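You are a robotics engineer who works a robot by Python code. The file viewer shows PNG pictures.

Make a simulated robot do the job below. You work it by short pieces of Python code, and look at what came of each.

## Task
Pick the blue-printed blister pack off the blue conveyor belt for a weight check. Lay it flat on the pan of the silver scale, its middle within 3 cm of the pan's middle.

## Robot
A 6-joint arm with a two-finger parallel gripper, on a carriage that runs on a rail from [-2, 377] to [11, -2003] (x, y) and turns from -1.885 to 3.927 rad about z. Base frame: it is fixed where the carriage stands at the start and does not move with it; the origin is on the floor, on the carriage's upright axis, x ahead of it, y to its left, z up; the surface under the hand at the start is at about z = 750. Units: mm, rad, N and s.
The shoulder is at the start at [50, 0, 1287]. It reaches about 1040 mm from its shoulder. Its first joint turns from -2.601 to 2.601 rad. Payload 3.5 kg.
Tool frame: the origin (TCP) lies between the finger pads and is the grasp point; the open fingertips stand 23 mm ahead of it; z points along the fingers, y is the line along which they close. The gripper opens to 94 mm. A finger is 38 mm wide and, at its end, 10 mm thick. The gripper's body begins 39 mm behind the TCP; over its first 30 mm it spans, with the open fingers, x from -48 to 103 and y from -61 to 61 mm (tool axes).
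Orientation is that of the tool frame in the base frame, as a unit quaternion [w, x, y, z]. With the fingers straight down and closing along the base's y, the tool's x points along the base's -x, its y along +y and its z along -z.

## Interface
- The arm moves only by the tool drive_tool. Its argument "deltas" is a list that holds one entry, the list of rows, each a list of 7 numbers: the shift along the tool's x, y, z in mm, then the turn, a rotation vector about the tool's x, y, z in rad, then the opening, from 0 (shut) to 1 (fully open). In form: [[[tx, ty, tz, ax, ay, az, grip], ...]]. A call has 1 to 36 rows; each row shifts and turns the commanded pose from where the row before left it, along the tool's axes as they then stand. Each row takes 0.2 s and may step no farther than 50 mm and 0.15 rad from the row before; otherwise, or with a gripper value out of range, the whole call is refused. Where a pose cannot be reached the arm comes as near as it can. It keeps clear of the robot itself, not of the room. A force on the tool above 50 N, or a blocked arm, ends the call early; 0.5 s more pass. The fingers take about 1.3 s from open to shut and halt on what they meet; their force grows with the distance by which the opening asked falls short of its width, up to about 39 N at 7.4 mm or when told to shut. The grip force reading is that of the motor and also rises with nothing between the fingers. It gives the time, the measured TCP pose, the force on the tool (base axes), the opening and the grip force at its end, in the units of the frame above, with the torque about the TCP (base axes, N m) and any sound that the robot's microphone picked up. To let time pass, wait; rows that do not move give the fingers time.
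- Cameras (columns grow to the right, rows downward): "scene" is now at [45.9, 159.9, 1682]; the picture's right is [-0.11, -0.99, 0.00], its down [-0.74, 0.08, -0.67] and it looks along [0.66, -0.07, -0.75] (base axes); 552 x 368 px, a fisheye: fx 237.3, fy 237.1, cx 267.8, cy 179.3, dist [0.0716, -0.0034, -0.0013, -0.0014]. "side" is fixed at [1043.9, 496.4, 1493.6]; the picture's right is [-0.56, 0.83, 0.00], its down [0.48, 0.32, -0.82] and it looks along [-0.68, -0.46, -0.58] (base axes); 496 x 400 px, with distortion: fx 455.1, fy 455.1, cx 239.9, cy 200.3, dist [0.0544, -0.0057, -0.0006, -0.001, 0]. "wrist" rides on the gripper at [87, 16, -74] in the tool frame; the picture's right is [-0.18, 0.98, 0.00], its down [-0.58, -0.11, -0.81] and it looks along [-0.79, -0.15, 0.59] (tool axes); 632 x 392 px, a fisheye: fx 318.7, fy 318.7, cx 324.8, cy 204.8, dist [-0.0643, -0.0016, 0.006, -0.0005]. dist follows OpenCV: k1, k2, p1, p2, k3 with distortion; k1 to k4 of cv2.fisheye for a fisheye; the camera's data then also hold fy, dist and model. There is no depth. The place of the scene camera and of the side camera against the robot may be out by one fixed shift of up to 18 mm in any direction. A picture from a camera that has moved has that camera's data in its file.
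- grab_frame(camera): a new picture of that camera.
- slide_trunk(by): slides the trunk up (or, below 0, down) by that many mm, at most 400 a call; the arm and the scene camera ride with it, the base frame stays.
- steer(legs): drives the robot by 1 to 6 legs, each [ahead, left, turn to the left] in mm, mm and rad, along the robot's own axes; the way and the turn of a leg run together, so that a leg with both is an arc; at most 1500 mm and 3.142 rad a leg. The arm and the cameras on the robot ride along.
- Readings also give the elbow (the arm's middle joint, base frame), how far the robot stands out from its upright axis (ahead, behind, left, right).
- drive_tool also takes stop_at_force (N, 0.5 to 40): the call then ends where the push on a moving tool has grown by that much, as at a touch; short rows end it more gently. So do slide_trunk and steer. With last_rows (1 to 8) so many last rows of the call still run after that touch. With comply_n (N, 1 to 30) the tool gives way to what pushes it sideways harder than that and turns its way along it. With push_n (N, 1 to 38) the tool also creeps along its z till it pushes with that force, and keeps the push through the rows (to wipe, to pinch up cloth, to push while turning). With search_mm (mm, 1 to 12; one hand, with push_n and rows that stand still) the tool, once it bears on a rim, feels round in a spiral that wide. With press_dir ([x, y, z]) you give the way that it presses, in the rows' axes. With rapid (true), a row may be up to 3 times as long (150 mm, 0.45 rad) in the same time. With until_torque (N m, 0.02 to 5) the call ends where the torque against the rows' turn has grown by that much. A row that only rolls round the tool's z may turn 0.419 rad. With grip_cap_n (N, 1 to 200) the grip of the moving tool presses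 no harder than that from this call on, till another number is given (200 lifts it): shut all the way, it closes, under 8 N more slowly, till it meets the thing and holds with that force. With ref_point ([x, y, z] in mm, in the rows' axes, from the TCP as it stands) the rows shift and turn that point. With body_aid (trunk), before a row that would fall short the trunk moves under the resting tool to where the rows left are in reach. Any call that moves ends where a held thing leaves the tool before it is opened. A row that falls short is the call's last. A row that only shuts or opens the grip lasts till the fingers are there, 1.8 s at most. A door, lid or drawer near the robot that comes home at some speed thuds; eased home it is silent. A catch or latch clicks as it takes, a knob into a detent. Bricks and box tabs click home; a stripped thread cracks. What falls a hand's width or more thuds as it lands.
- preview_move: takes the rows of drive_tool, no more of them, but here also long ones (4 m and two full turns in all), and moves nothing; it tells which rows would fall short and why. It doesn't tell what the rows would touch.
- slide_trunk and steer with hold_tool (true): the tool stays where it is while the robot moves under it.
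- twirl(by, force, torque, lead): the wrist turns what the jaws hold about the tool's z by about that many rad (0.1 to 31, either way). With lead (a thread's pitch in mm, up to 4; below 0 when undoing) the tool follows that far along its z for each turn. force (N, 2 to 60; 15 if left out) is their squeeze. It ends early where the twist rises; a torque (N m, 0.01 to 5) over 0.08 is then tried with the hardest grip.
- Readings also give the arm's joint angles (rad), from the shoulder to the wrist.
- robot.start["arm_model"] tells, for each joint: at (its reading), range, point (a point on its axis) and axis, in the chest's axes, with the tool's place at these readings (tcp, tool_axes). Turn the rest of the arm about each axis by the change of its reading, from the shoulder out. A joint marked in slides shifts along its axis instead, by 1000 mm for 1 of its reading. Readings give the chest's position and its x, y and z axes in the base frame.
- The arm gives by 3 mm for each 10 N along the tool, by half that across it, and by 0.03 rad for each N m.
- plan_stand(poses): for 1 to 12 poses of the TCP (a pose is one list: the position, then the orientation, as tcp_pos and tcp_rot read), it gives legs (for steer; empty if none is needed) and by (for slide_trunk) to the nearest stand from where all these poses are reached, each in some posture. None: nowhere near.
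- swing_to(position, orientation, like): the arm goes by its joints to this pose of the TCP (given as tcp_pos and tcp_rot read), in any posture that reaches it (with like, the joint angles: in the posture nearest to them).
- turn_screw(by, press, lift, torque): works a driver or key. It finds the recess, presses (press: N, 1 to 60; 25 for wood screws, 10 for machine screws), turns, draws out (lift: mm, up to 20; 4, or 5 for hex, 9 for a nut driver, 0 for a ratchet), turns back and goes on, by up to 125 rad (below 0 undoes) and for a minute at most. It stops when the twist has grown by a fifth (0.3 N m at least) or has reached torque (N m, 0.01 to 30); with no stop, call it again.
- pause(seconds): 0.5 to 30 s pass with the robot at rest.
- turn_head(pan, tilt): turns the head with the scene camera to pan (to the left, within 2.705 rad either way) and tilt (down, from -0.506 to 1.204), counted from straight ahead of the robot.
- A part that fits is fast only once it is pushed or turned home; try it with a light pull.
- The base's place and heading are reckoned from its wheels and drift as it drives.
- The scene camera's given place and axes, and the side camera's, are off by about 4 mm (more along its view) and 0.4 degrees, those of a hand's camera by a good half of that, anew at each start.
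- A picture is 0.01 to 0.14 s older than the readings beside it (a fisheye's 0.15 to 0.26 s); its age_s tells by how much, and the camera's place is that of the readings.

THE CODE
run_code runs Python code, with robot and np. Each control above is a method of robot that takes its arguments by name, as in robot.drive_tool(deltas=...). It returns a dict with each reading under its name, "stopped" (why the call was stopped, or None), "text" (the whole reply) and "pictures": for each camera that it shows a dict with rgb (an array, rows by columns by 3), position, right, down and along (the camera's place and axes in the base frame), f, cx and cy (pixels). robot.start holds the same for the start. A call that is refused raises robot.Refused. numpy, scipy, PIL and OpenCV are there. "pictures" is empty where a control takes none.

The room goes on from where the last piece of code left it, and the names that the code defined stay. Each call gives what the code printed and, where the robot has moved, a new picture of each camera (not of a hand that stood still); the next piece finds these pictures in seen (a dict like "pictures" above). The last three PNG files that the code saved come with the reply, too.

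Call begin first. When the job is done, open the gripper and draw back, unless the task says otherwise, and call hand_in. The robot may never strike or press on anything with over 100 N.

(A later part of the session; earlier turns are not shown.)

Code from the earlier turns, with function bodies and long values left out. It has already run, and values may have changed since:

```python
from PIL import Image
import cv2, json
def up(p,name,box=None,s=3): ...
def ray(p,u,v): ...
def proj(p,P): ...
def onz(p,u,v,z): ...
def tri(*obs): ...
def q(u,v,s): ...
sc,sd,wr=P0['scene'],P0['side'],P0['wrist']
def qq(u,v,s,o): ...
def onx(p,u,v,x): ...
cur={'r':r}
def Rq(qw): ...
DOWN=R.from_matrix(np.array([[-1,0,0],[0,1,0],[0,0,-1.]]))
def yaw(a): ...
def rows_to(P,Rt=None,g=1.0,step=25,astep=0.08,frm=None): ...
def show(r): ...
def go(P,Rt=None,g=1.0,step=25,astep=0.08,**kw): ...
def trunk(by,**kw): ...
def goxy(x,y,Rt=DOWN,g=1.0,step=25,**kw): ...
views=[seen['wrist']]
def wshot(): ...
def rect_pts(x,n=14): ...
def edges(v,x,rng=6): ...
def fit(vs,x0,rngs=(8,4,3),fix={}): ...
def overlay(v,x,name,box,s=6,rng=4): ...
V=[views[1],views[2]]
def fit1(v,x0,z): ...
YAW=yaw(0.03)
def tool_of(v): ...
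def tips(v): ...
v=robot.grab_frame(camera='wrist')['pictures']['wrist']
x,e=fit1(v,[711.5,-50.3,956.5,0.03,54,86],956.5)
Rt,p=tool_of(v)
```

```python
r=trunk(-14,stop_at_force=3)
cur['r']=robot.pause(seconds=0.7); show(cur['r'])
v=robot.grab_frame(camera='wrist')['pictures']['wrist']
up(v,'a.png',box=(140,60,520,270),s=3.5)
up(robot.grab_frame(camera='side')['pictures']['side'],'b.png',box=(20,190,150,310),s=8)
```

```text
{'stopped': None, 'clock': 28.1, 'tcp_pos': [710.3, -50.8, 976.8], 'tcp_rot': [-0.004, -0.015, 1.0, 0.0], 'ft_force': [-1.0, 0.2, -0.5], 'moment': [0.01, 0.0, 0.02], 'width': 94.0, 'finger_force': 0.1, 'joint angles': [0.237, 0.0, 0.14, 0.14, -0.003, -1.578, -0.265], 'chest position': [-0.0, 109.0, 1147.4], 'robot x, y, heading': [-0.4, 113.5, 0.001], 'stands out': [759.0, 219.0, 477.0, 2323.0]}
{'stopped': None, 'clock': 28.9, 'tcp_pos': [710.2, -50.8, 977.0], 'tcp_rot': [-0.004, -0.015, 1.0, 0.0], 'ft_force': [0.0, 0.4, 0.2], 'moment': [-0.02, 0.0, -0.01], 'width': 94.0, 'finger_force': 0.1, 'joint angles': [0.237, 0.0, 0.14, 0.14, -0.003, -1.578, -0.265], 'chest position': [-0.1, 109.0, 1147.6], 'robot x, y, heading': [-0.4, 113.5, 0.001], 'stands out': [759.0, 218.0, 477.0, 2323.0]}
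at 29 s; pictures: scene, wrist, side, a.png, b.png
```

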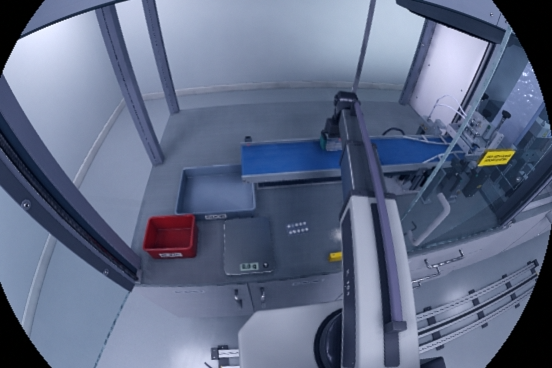

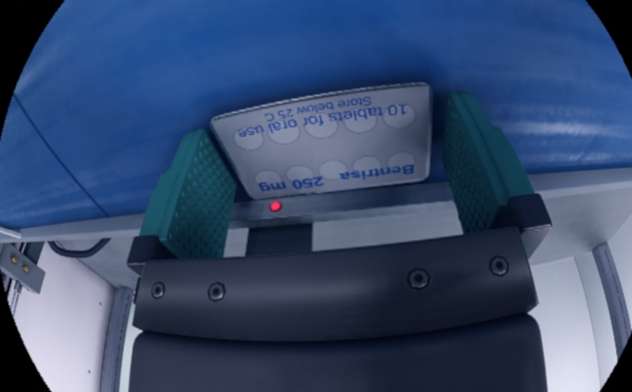

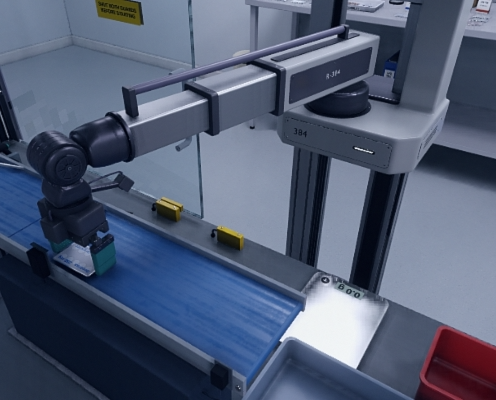

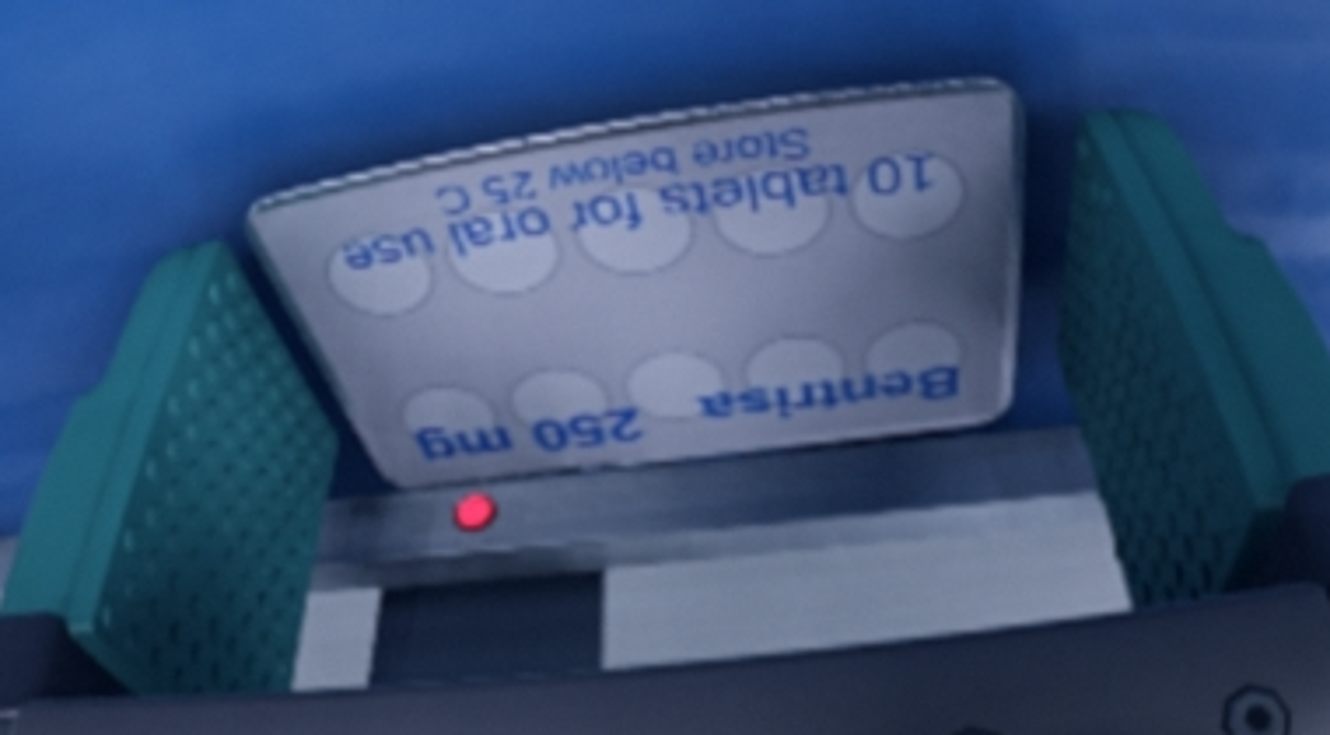

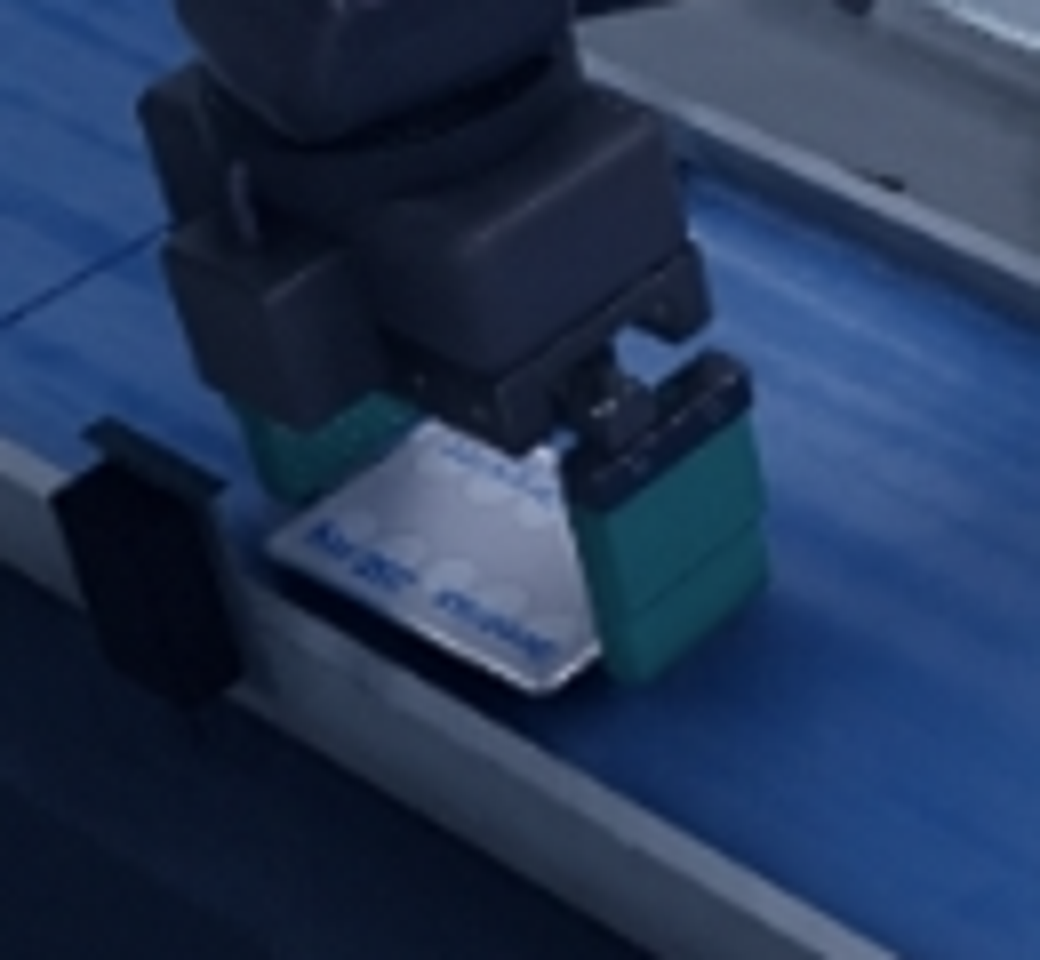

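```python
for i in range(4):
    r=trunk(-3,stop_at_force=3)
    cur['r']=robot.pause(seconds=0.6); show(cur['r'])
    if r['stopped'] or cur['r']['ft_force'][2]>1.5: break
v=robot.grab_frame(camera='wrist')['pictures']['wrist']
up(v,'a.png',box=(140,60,520,270),s=3.5)
```

```text
{'stopped': None, 'clock': 29.5, 'tcp_pos': [709.8, -49.6, 972.7], 'tcp_rot': [-0.004, -0.015, 1.0, 0.0], 'ft_force': [0.1, 0.1, -0.7], 'moment': [-0.01, -0.03, -0.01], 'width': 94.0, 'finger_force': 0.0, 'joint angles': [0.237, 0.0, 0.14, 0.14, -0.003, -1.578, -0.265], 'chest position': [-0.5, 109.4, 1146.3], 'robot x, y, heading': [-0.4, 113.5, 0.001], 'stands out': [759.0, 219.0, 477.0, 2323.0]}
{'stopped': None, 'clock': 30.1, 'tcp_pos': [709.8, -49.6, 972.9], 'tcp_rot': [-0.004, -0.015, 1.0, 0.0], 'ft_force': [0.1, -0.2, 0.7], 'moment': [0.01, 0.0, 0.03], 'width': 94.0, 'finger_force': 0.1, 'joint angles': [0.237, 0.0, 0.14, 0.14, -0.003, -1.578, -0.265], 'chest position': [-0.6, 109.4, 1146.5], 'robot x, y, heading': [-0.4, 113.5, 0.001], 'stands out': [759.0, 219.0, 477.0, 2323.0]}
{'stopped': 'the force on the tool changed by as much as was asked; the commanded pose is now the measured one', 'clock': 31.3, 'tcp_pos': [710.2, -49.7, 971.5], 'tcp_rot': [-0.003, -0.015, 1.0, 0.0], 'ft_force': [-0.3, -0.2, 2.7], 'moment': [-0.01, -0.04, -0.05], 'width': 93.9, 'finger_force': 0.0, 'joint angles': [0.239, 0.0, 0.14, 0.14, -0.002, -1.576, -0.265], 'chest position': [-0.0, 109.9, 1142.4], 'robot x, y, heading': [-0.4, 113.5, 0.001], 'stands out': [759.0, 219.0, 477.0, 2323.0]}
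{'stopped': None, 'clock': 31.9, 'tcp_pos': [710.2, -49.7, 971.5], 'tcp_rot': [-0.004, -0.014, 1.0, 0.0], 'ft_force': [0.5, -0.7, 3.3], 'moment': [0.06, -0.09, 0.02], 'width': 93.9, 'finger_force': 0.0, 'joint angles': [0.237, 0.0, 0.14, 0.14, -0.002, -1.578, -0.265], 'chest position': [-0.0, 109.9, 1142.4], 'robot x, y, heading': [-0.4, 113.5, 0.001], 'stands out': [759.0, 219.0, 477.0, 2323.0]}
at 32 s; pictures: scene, wrist, side, a.png
```

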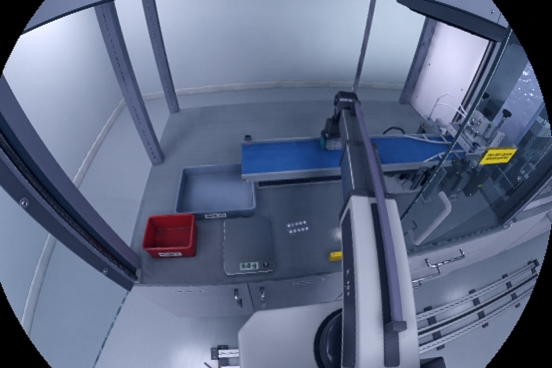

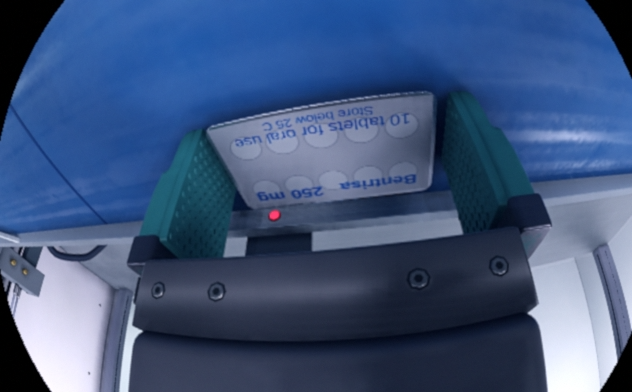

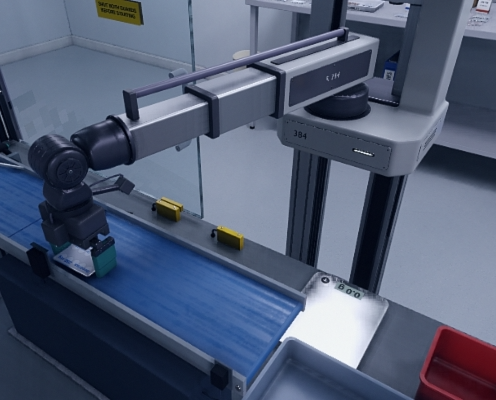

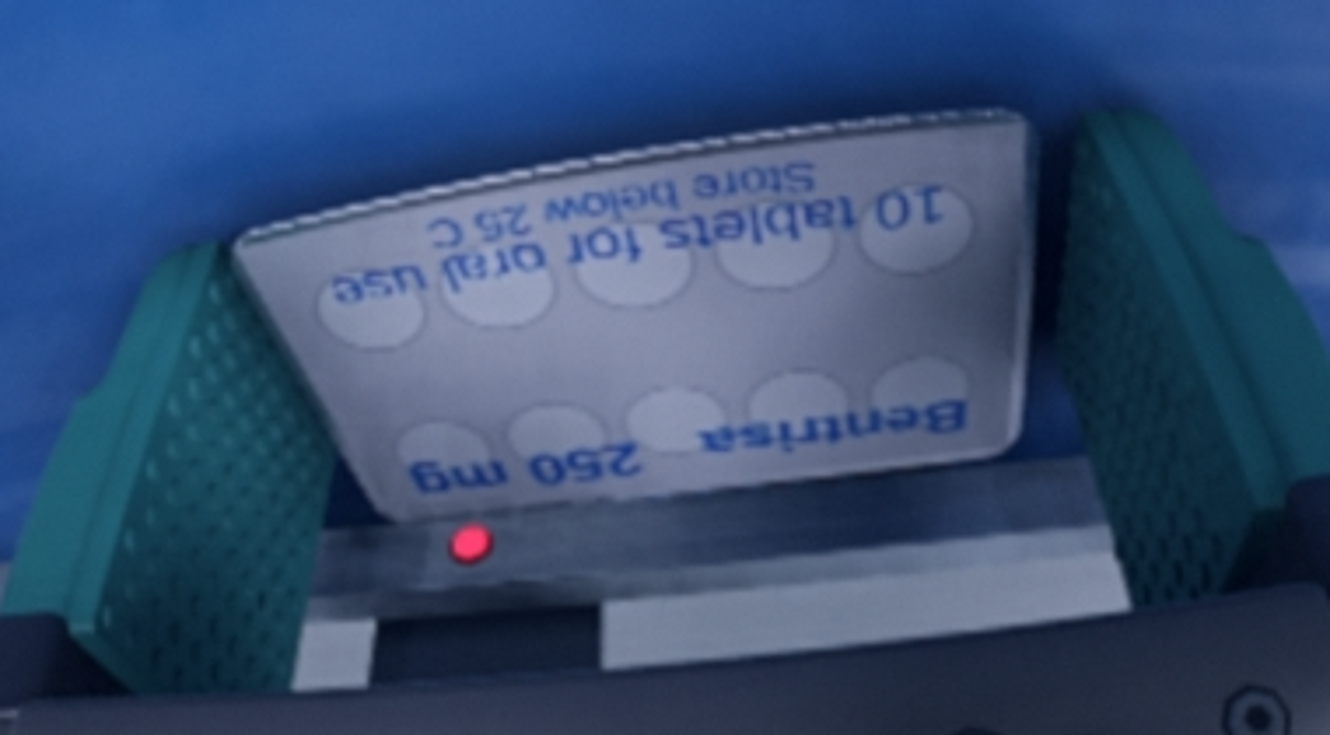

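```python
r=trunk(2)
cur['r']=robot.pause(seconds=0.6); show(cur['r'])
r=robot.drive_tool(deltas=[[[0,0,0,0,0,0,0.0]]+[[0,0,0,0,0,0,0.0]]*5],grip_cap_n=7); cur['r']=r; show(r); print(r['text'])
v=wshot(); up(v,'a.png',box=(140,60,520,270),s=3.5)
```

```text
{'stopped': None, 'clock': 32.6, 'tcp_pos': [710.1, -49.6, 973.2], 'tcp_rot': [-0.004, -0.014, 1.0, 0.0], 'ft_force': [-0.5, -1.0, -0.7], 'moment': [-0.02, -0.02, 0.01], 'width': 94.0, 'finger_force': 0.1, 'joint angles': [0.237, 0.0, 0.14, 0.14, -0.002, -1.578, -0.265], 'chest position': [-0.2, 110.1, 1145.6], 'robot x, y, heading': [-0.4, 113.5, 0.001], 'stands out': [759.0, 219.0, 477.0, 2323.0]}
{'stopped': None, 'clock': 33.2, 'tcp_pos': [710.2, -49.6, 973.1], 'tcp_rot': [-0.005, -0.014, 1.0, 0.0], 'ft_force': [0.4, 0.0, 0.8], 'moment': [-0.04, 0.02, 0.01], 'width': 94.0, 'finger_force': 0.1, 'joint angles': [0.237, 0.0, 0.14, 0.14, -0.003, -1.578, -0.265], 'chest position': [-0.2, 110.1, 1145.5], 'robot x, y, heading': [-0.4, 113.5, 0.001], 'stands out': [759.0, 219.0, 477.0, 2323.0]}
{'stopped': None, 'clock': 35.7, 'tcp_pos': [710.1, -49.6, 973.1], 'tcp_rot': [-0.005, -0.014, 1.0, 0.0], 'ft_force': [-0.3, 0.2, -0.8], 'moment': [-0.01, -0.03, 0.0], 'width': 85.4, 'finger_force': 7.6, 'joint angles': [0.237, 0.0, 0.14, 0.14, -0.003, -1.578, -0.265], 'chest position': [-0.2, 110.1, 1145.5], 'robot x, y, heading': [-0.4, 113.5, 0.001], 'stands out': [759.0, 219.0, 477.0, 2323.0]}
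clock: 35.7
tcp_pos: [710.1, -49.6, 973.1]
tcp_rot: [-0.005, -0.014, 1.0, 0.0]
ft_force: [-0.3, 0.2, -0.8]
mean force: [-0.05, -0.01, -0.06]
moment: [-0.01, -0.03, 0.0]
width: 85.4
finger_force: 7.6
joint angles: [0.237, 0.0, 0.14, 0.14, -0.003, -1.578, -0.265]
elbow: [616.6, -24.8, 1142.8]
joints allow a turn about the tool's z of: [3.142, -2.618]
trunk travel left (down, up): [-670.0, 300.0]
robot x, y, heading: [-0.4, 113.5, 0.001]
stands out: [759.0, 219.0, 477.0, 2323.0]
chest position: [-0.2, 110.1, 1145.5]
chest axes: [[1.0, 0.0022, 0.0], [-0.0022, 1.0, 0.0], [0.0, 0.0, 1.0]]
head pan, tilt: [-0.11, 0.841]
at 36 s; pictures: scene, wrist, side, a.png
```

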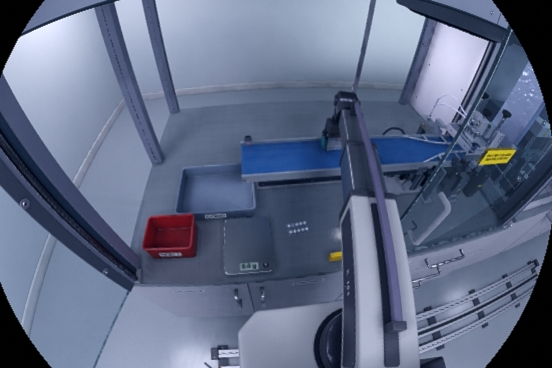

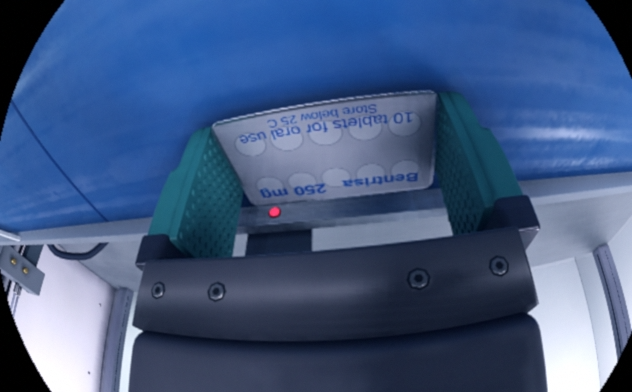

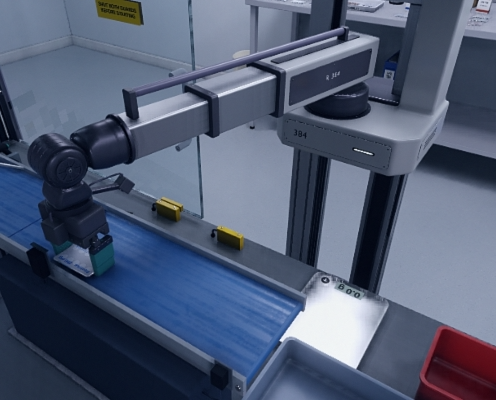

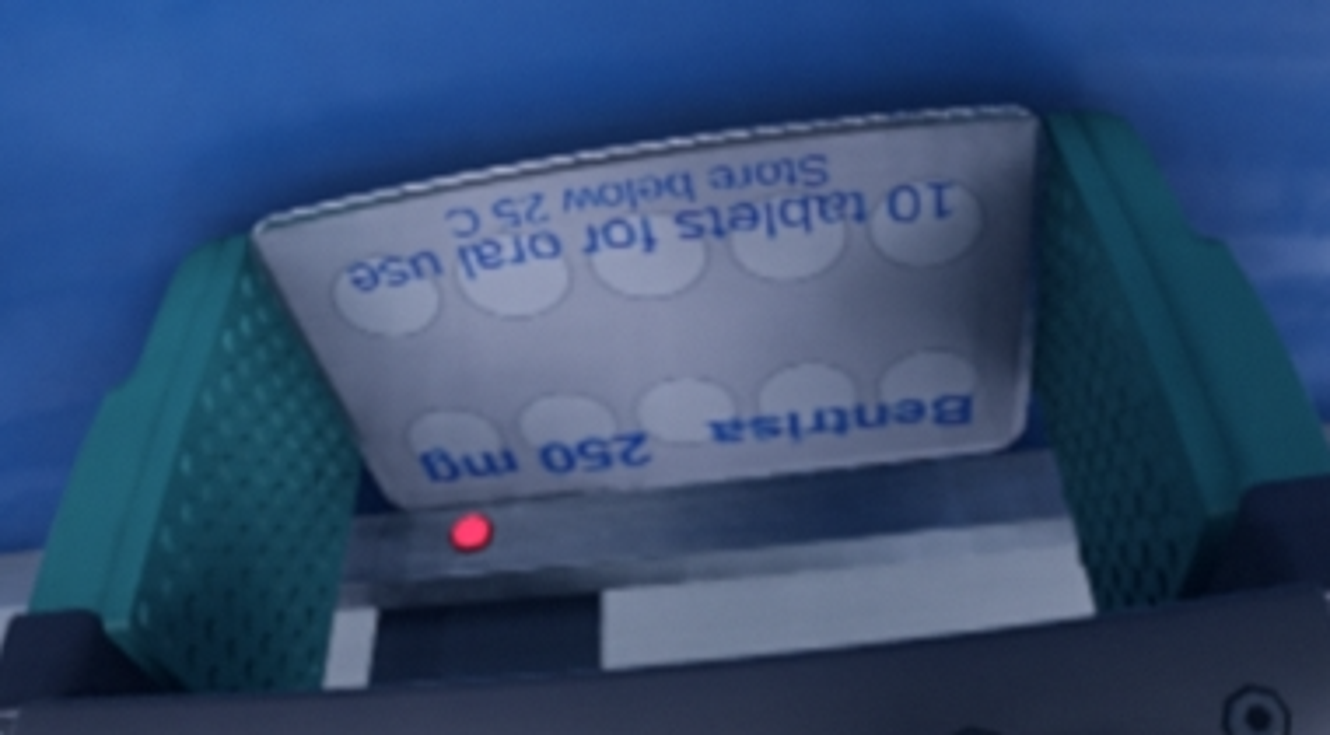

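```python
vg=v
r=trunk(15,stop_at_force=6)
v=wshot(); up(v,'a.png',box=(140,60,520,270),s=3.5)
```

```text
{'stopped': None, 'clock': 37.7, 'tcp_pos': [710.6, -48.5, 987.8], 'tcp_rot': [-0.005, -0.014, 1.0, 0.0], 'ft_force': [-0.1, -0.4, -1.3], 'moment': [0.01, 0.0, 0.02], 'width': 85.4, 'finger_force': 8.0, 'joint angles': [0.237, 0.0, 0.14, 0.14, -0.003, -1.578, -0.265], 'chest position': [-0.2, 110.2, 1161.0], 'robot x, y, heading': [-0.4, 113.5, 0.001], 'stands out': [759.0, 219.0, 477.0, 2323.0]}
at 38 s; pictures: scene, wrist, side, a.png
```

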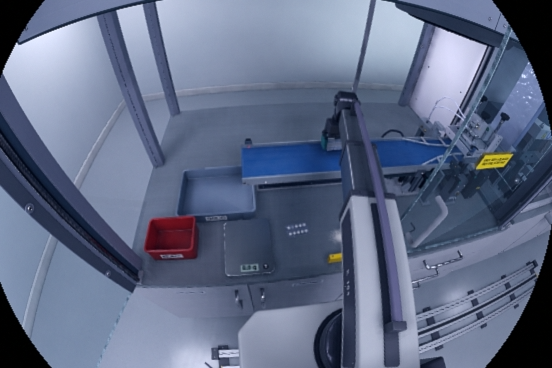

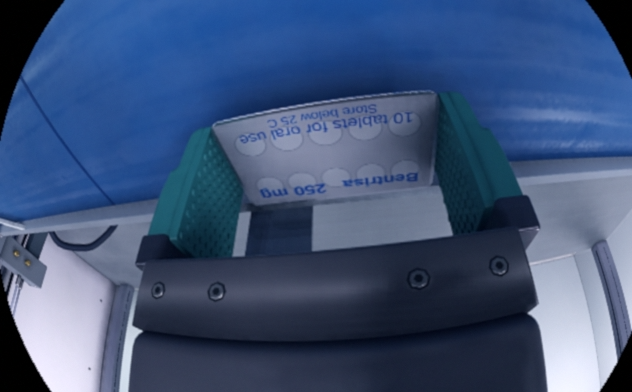

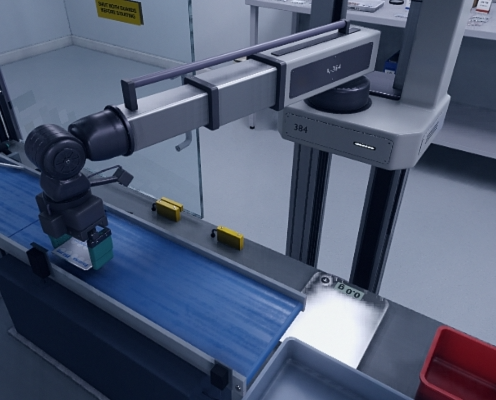

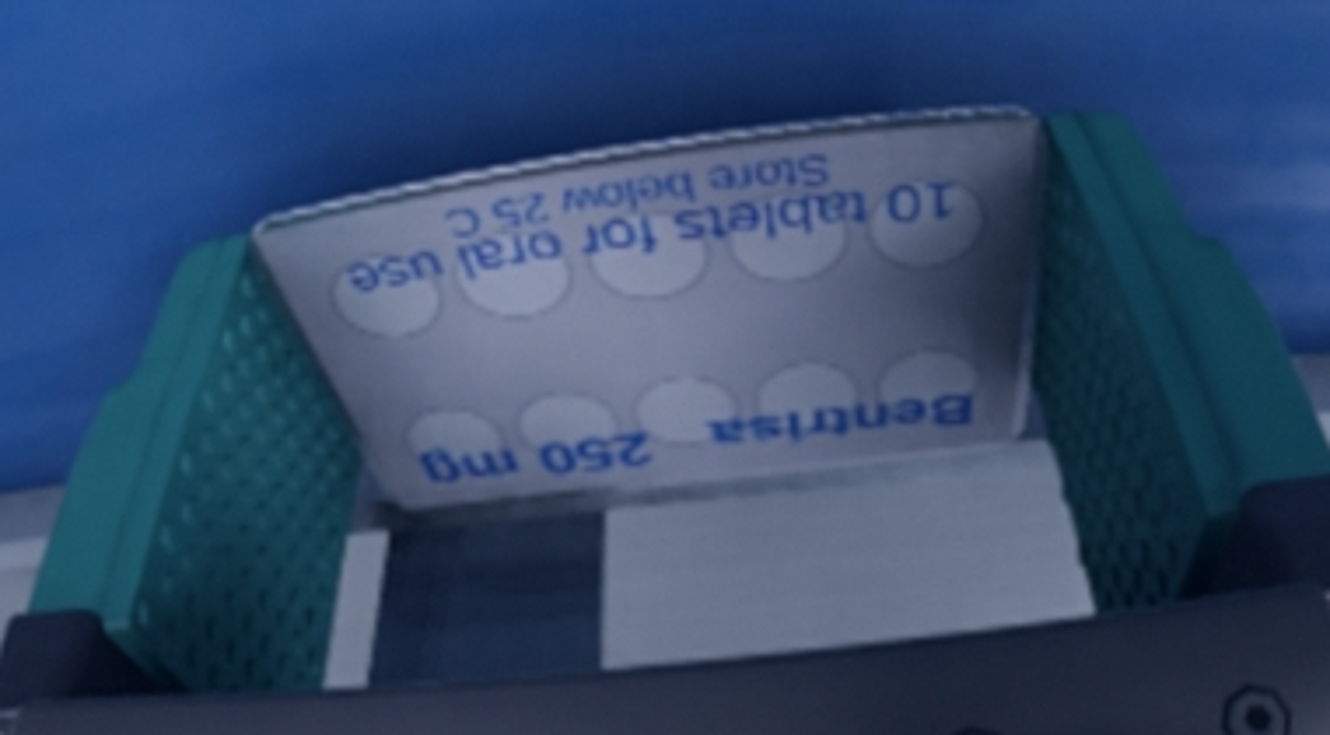

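```python
r=trunk(35,stop_at_force=6)
r=goxy(570,140,DOWN,g=0.0,step=15)
if r and not r['stopped'] and r['width']>83:
    r=goxy(435,308,DOWN,g=0.0,step=15)
robot.pause(seconds=0.5); vA=wshot()
scA=robot.grab_frame(camera='scene')['pictures']['scene']
up(scA,'a.png',box=(160,170,340,320),s=6)
up(vA,'b.png',s=2.2)
```

```text
{'stopped': None, 'clock': 41.0, 'tcp_pos': [710.1, -48.3, 1023.5], 'tcp_rot': [-0.005, -0.014, 1.0, 0.0], 'ft_force': [0.1, 0.1, -0.3], 'moment': [-0.03, 0.0, 0.01], 'width': 85.4, 'finger_force': 8.3, 'joint angles': [0.237, 0.0, 0.14, 0.14, -0.003, -1.578, -0.265], 'chest position': [0.2, 109.4, 1195.5], 'robot x, y, heading': [-0.4, 113.5, 0.001], 'stands out': [759.0, 219.0, 477.0, 2323.0]}
dz 0
{'stopped': None, 'clock': 44.6, 'tcp_pos': [569.0, 139.2, 1022.6], 'tcp_rot': [0.003, -0.001, 1.0, -0.001], 'ft_force': [-0.2, -0.2, 1.0], 'moment': [0.02, 0.04, -0.01], 'width': 85.4, 'finger_force': 8.5, 'joint angles': [-0.056, 0.0, 0.059, 0.059, -0.003, -1.566, 0.056], 'chest position': [0.2, 109.5, 1195.4], 'robot x, y, heading': [-0.4, 113.5, 0.001], 'stands out': [617.0, 218.0, 477.0, 2323.0]}
dz 0
{'stopped': None, 'clock': 48.1, 'tcp_pos': [437.0, 308.4, 1022.1], 'tcp_rot': [0.001, 0.0, 1.0, 0.002], 'ft_force': [-0.8, 0.2, -0.2], 'moment': [-0.01, 0.01, 0.02], 'width': 85.4, 'finger_force': 8.2, 'joint angles': [-0.471, 0.0, 0.017, 0.017, 0.003, -1.569, 0.473], 'chest position': [0.4, 109.3, 1195.4], 'robot x, y, heading': [-0.4, 113.5, 0.001], 'stands out': [487.0, 219.0, 477.0, 2323.0]}
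at 49 s; pictures: scene, wrist, side, a.png, b.png
```

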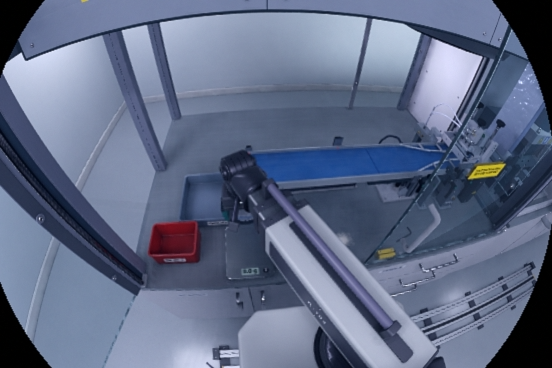

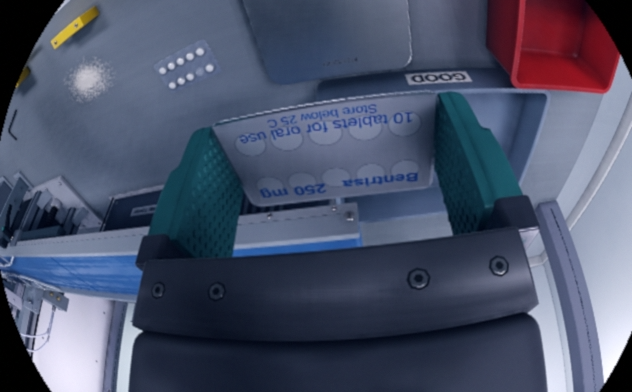

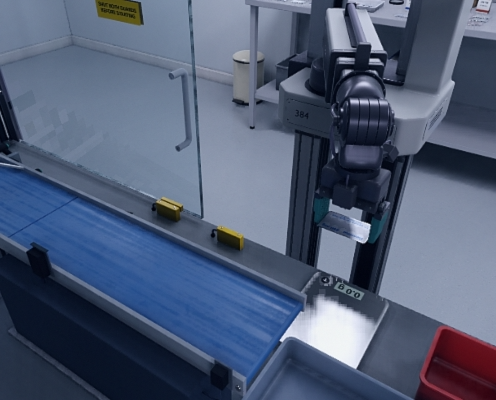

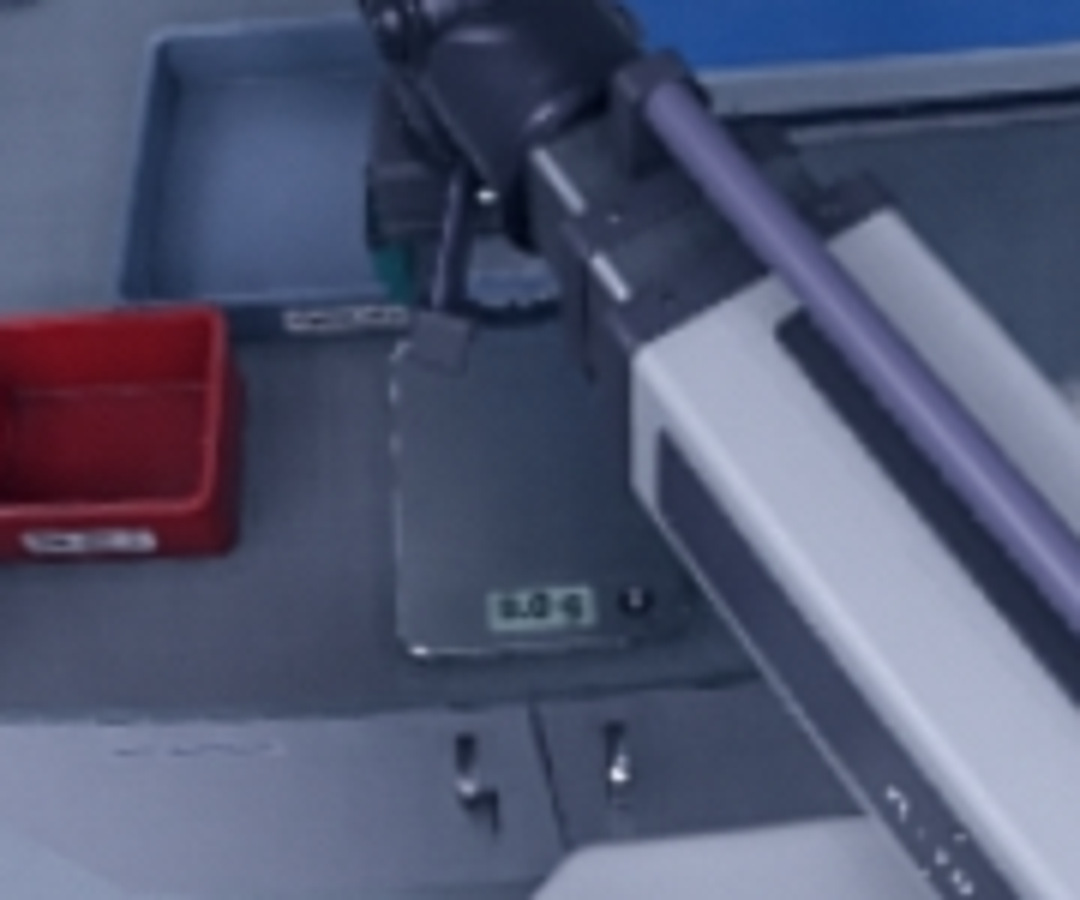

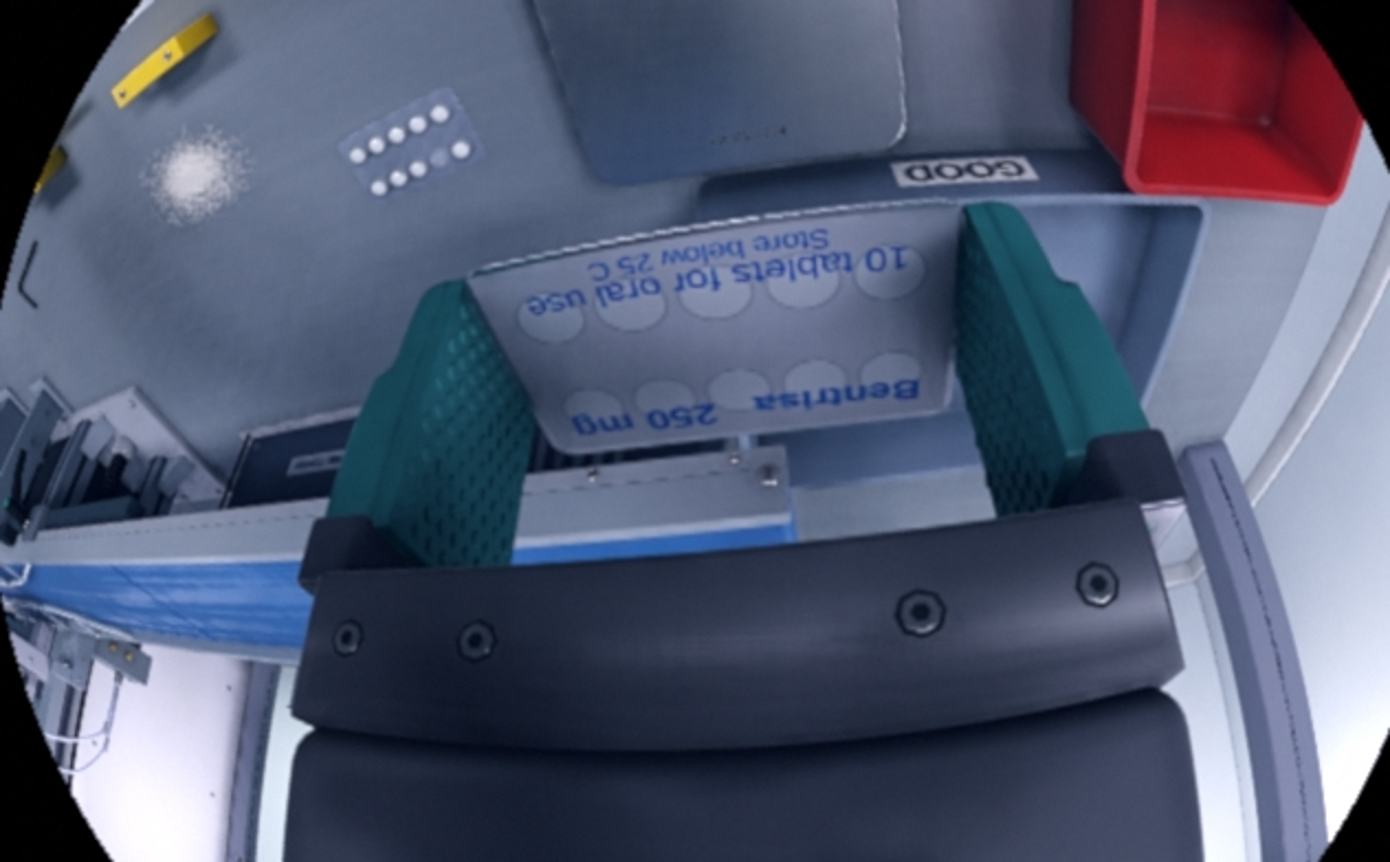

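```python
r=trunk(-130,stop_at_force=6)
robot.pause(seconds=0.5); vB=wshot()
def topview(v,z,x0=290,x1=570,y0=190,y1=430,s=3.5):
    xs=np.arange(x1,x0,-1/s); ys=np.arange(y1,y0,-1/s)
    X,Y=np.meshgrid(xs,ys,indexing='ij'); D=np.stack([X,Y,np.full_like(X,z)],-1)-v['position']
    c=np.stack([D@v['right'],D@v['down'],D@v['along']],-1); k=v['dist']; rr=np.hypot(c[...,0],c[...,1])
    if v['model']=='fisheye':
        th=np.arctan2(rr,c[...,2]); rd=th*(1+k[0]*th**2+k[1]*th**4+k[2]*th**6+k[3]*th**8)
    else:
        t=rr/c[...,2]; rd=t*(1+k[0]*t**2+k[1]*t**4)
    U=v['cx']+v['f']*rd*c[...,0]/rr; W=v['cy']+v['fy']*rd*c[...,1]/rr
    im=cv2.remap(v['rgb'],U.astype('f4'),W.astype('f4'),cv2.INTER_CUBIC).copy()
    for x in range(int(np.ceil(x0/20)*20),x1,20):
        yy=int((x1-x)*s); cv2.line(im,(0,yy),(12,yy),(255,255,0),1); cv2.putText(im,str(x),(14,yy+4),0,.4,(255,255,0),1)
    for y in range(int(np.ceil(y0/20)*20),y1,20):
        xx=int((y1-y)*s); cv2.line(im,(xx,0),(xx,12),(255,255,0),1); cv2.putText(im,str(y),(xx-12,24),0,.4,(255,255,0),1)
    return im
Image.fromarray(topview(wr,773)).save('a.png')
Image.fromarray(topview(vB,773)).save('b.png')
Image.fromarray(topview(vA,773)).save('c.png')
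```

```text
{'stopped': None, 'clock': 57.8, 'tcp_pos': [436.3, 308.9, 893.1], 'tcp_rot': [0.001, 0.0, 1.0, 0.002], 'ft_force': [-0.8, -0.4, 0.1], 'moment': [0.03, -0.02, 0.01], 'width': 85.4, 'finger_force': 8.0, 'joint angles': [-0.471, 0.0, 0.017, 0.017, 0.003, -1.569, 0.473], 'chest position': [-0.5, 110.2, 1065.8], 'robot x, y, heading': [-0.4, 113.5, 0.001], 'stands out': [487.0, 219.0, 477.0, 2323.0]}
at 59 s; pictures: scene, wrist, side, a.png, b.png, c.png
```

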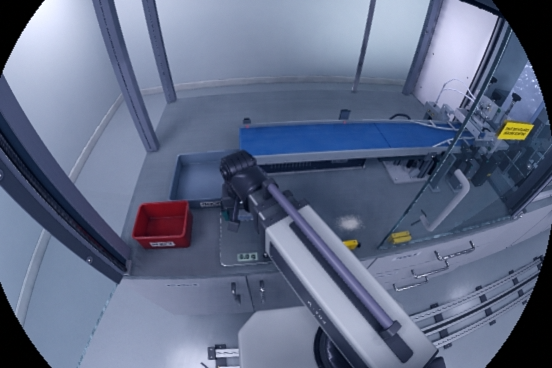

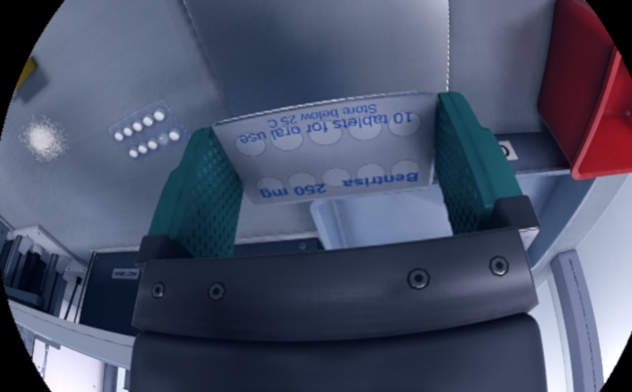

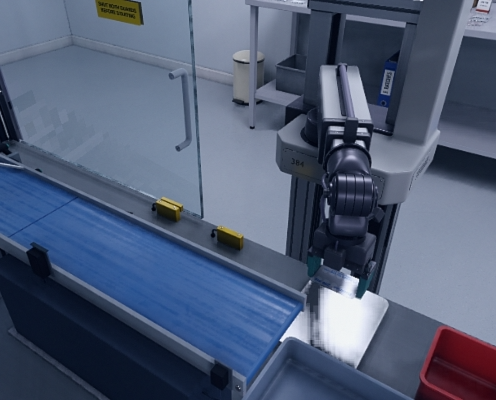

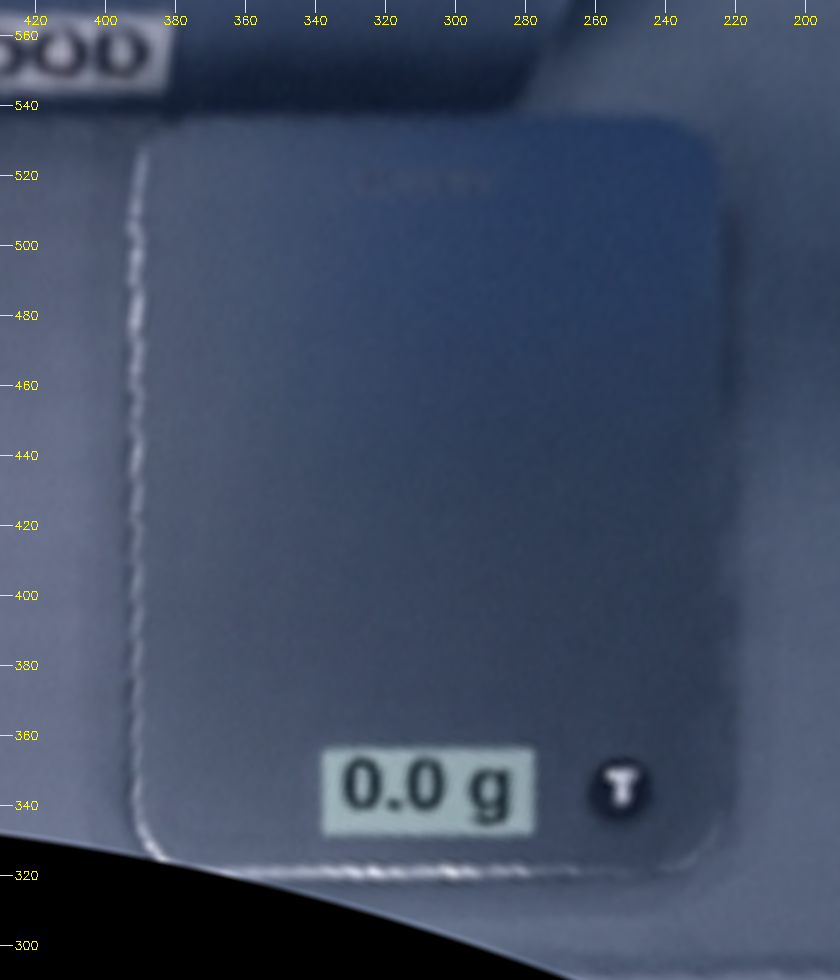

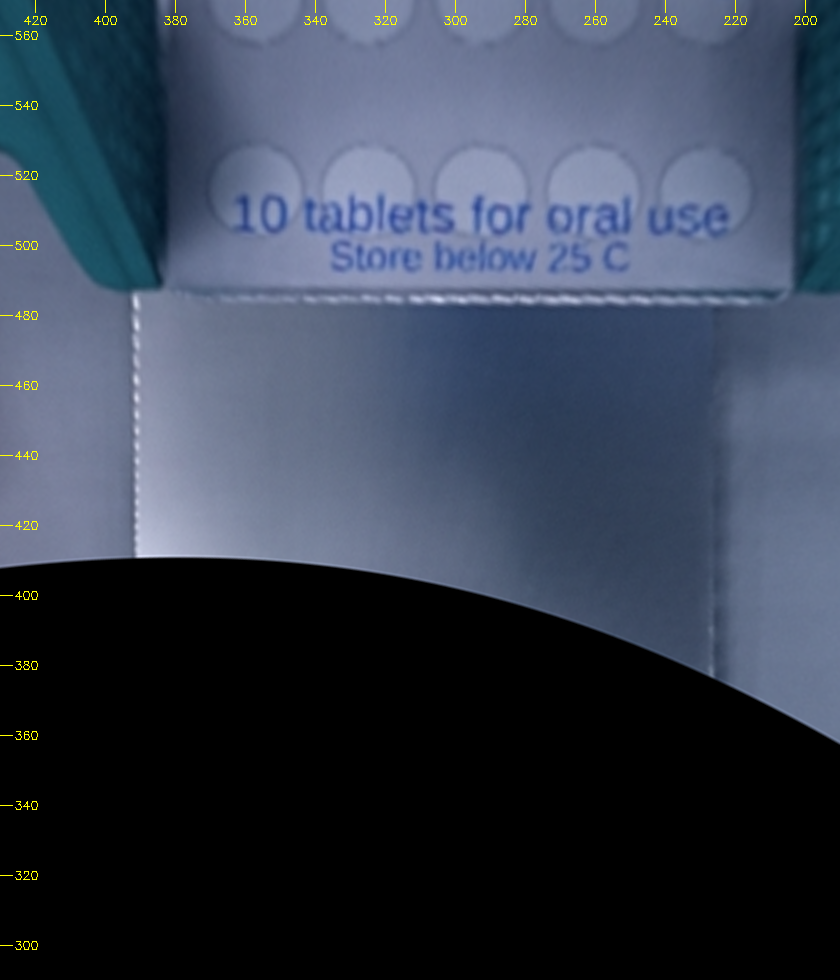

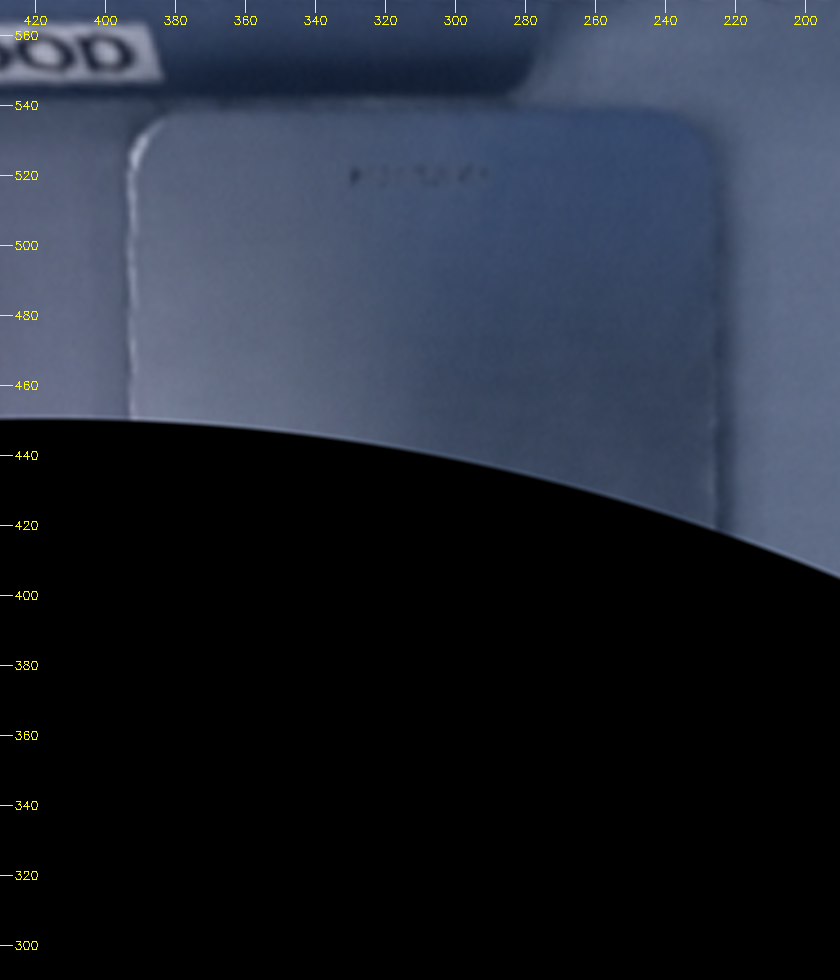

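```python
r=goxy(432,308.5,DOWN,g=0.0,step=5)
r=trunk(810-cur['r']['tcp_pos'][2],stop_at_force=3)
cur['r']=robot.pause(seconds=0.6); show(cur['r'])
up(robot.grab_frame(camera='side')['pictures']['side'],'a.png',box=(270,240,420,390),s=6)
```

```text
dz 0
{'stopped': None, 'clock': 59.3, 'tcp_pos': [431.2, 308.0, 893.8], 'tcp_rot': [0.001, 0.0, 1.0, 0.002], 'ft_force': [-0.1, -0.8, -1.3], 'moment': [-0.01, -0.01, -0.05], 'width': 85.4, 'finger_force': 8.0, 'joint angles': [-0.475, 0.0, 0.016, 0.016, 0.002, -1.569, 0.476], 'chest position': [-0.5, 110.1, 1065.8], 'robot x, y, heading': [-0.4, 113.5, 0.001], 'stands out': [482.0, 218.0, 477.0, 2323.0]}
{'stopped': None, 'clock': 65.0, 'tcp_pos': [431.4, 307.5, 808.0], 'tcp_rot': [0.001, 0.0, 1.0, 0.002], 'ft_force': [-0.6, -0.4, -0.2], 'moment': [0.02, 0.02, -0.01], 'width': 85.4, 'finger_force': 8.2, 'joint angles': [-0.475, 0.0, 0.016, 0.016, 0.003, -1.569, 0.476], 'chest position': [-0.2, 110.1, 981.0], 'robot x, y, heading': [-0.4, 113.5, 0.001], 'stands out': [482.0, 219.0, 477.0, 2323.0]}
{'stopped': None, 'clock': 65.7, 'tcp_pos': [431.4, 307.5, 808.1], 'tcp_rot': [0.001, 0.0, 1.0, 0.002], 'ft_force': [-0.5, 0.1, 0.1], 'moment': [0.0, 0.02, -0.05], 'width': 85.4, 'finger_force': 8.0, 'joint angles': [-0.475, 0.0, 0.016, 0.016, 0.003, -1.569, 0.476], 'chest position': [-0.2, 110.1, 981.1], 'robot x, y, heading': [-0.4, 113.5, 0.001], 'stands out': [482.0, 219.0, 477.0, 2323.0]}
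at 66 s; pictures: scene, wrist, side, a.png
```

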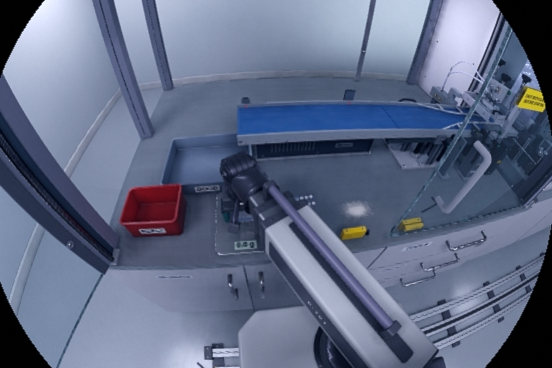

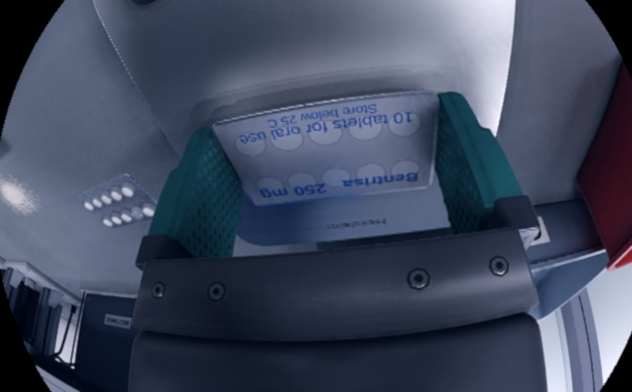

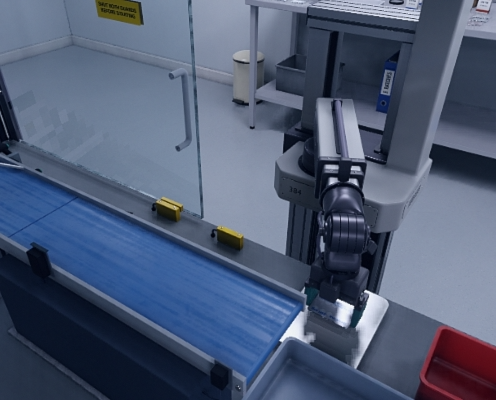

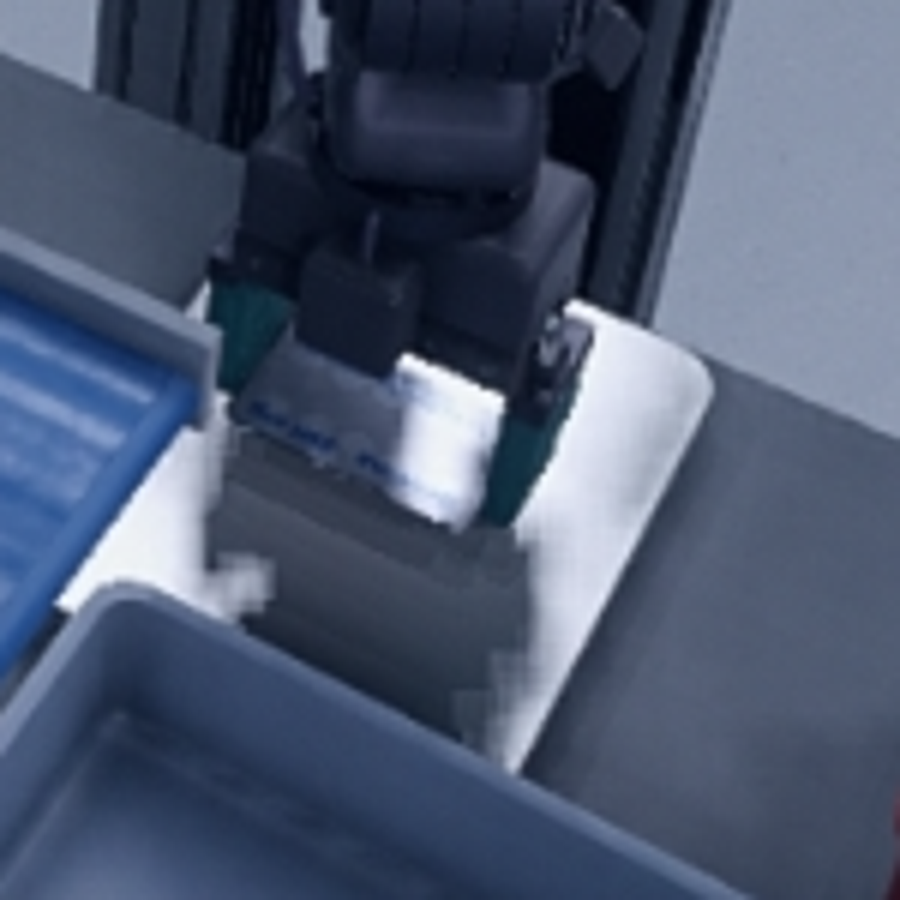

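```python
for i,by in enumerate([-6,-2.5,-2,-2,-2,-2,-2,-2]):
    r=robot.slide_trunk(by=by,stop_at_force=2.5)
    cur['r']=robot.pause(seconds=0.8); c=cur['r']
    print(r['stopped'],c['tcp_pos'],c['ft_force'],c['width'])
    if r['stopped'] or c['ft_force'][2]>1.0: break
up(robot.grab_frame(camera='scene')['pictures']['scene'],'a.png',box=(200,180,300,270),s=9)
```

```text
None [432.1, 308.6, 803.8] [-0.5, 0.5, 0.2] 85.4
None [432.1, 307.1, 801.3] [0.1, 0.1, -0.5] 85.4
None [430.9, 306.8, 798.1] [0.1, -0.8, 0.7] 85.4
None [430.7, 306.9, 794.7] [-0.8, -0.1, 0.2] 85.4
None [431.0, 307.7, 794.4] [-0.3, 0.4, -0.1] 85.4
the force on the tool changed by as much as was asked; the commanded pose is now the measured one [431.6, 306.6, 794.1] [0.6, -0.3, 1.5] 85.4
at 75 s; pictures: scene, wrist, side, a.png
```

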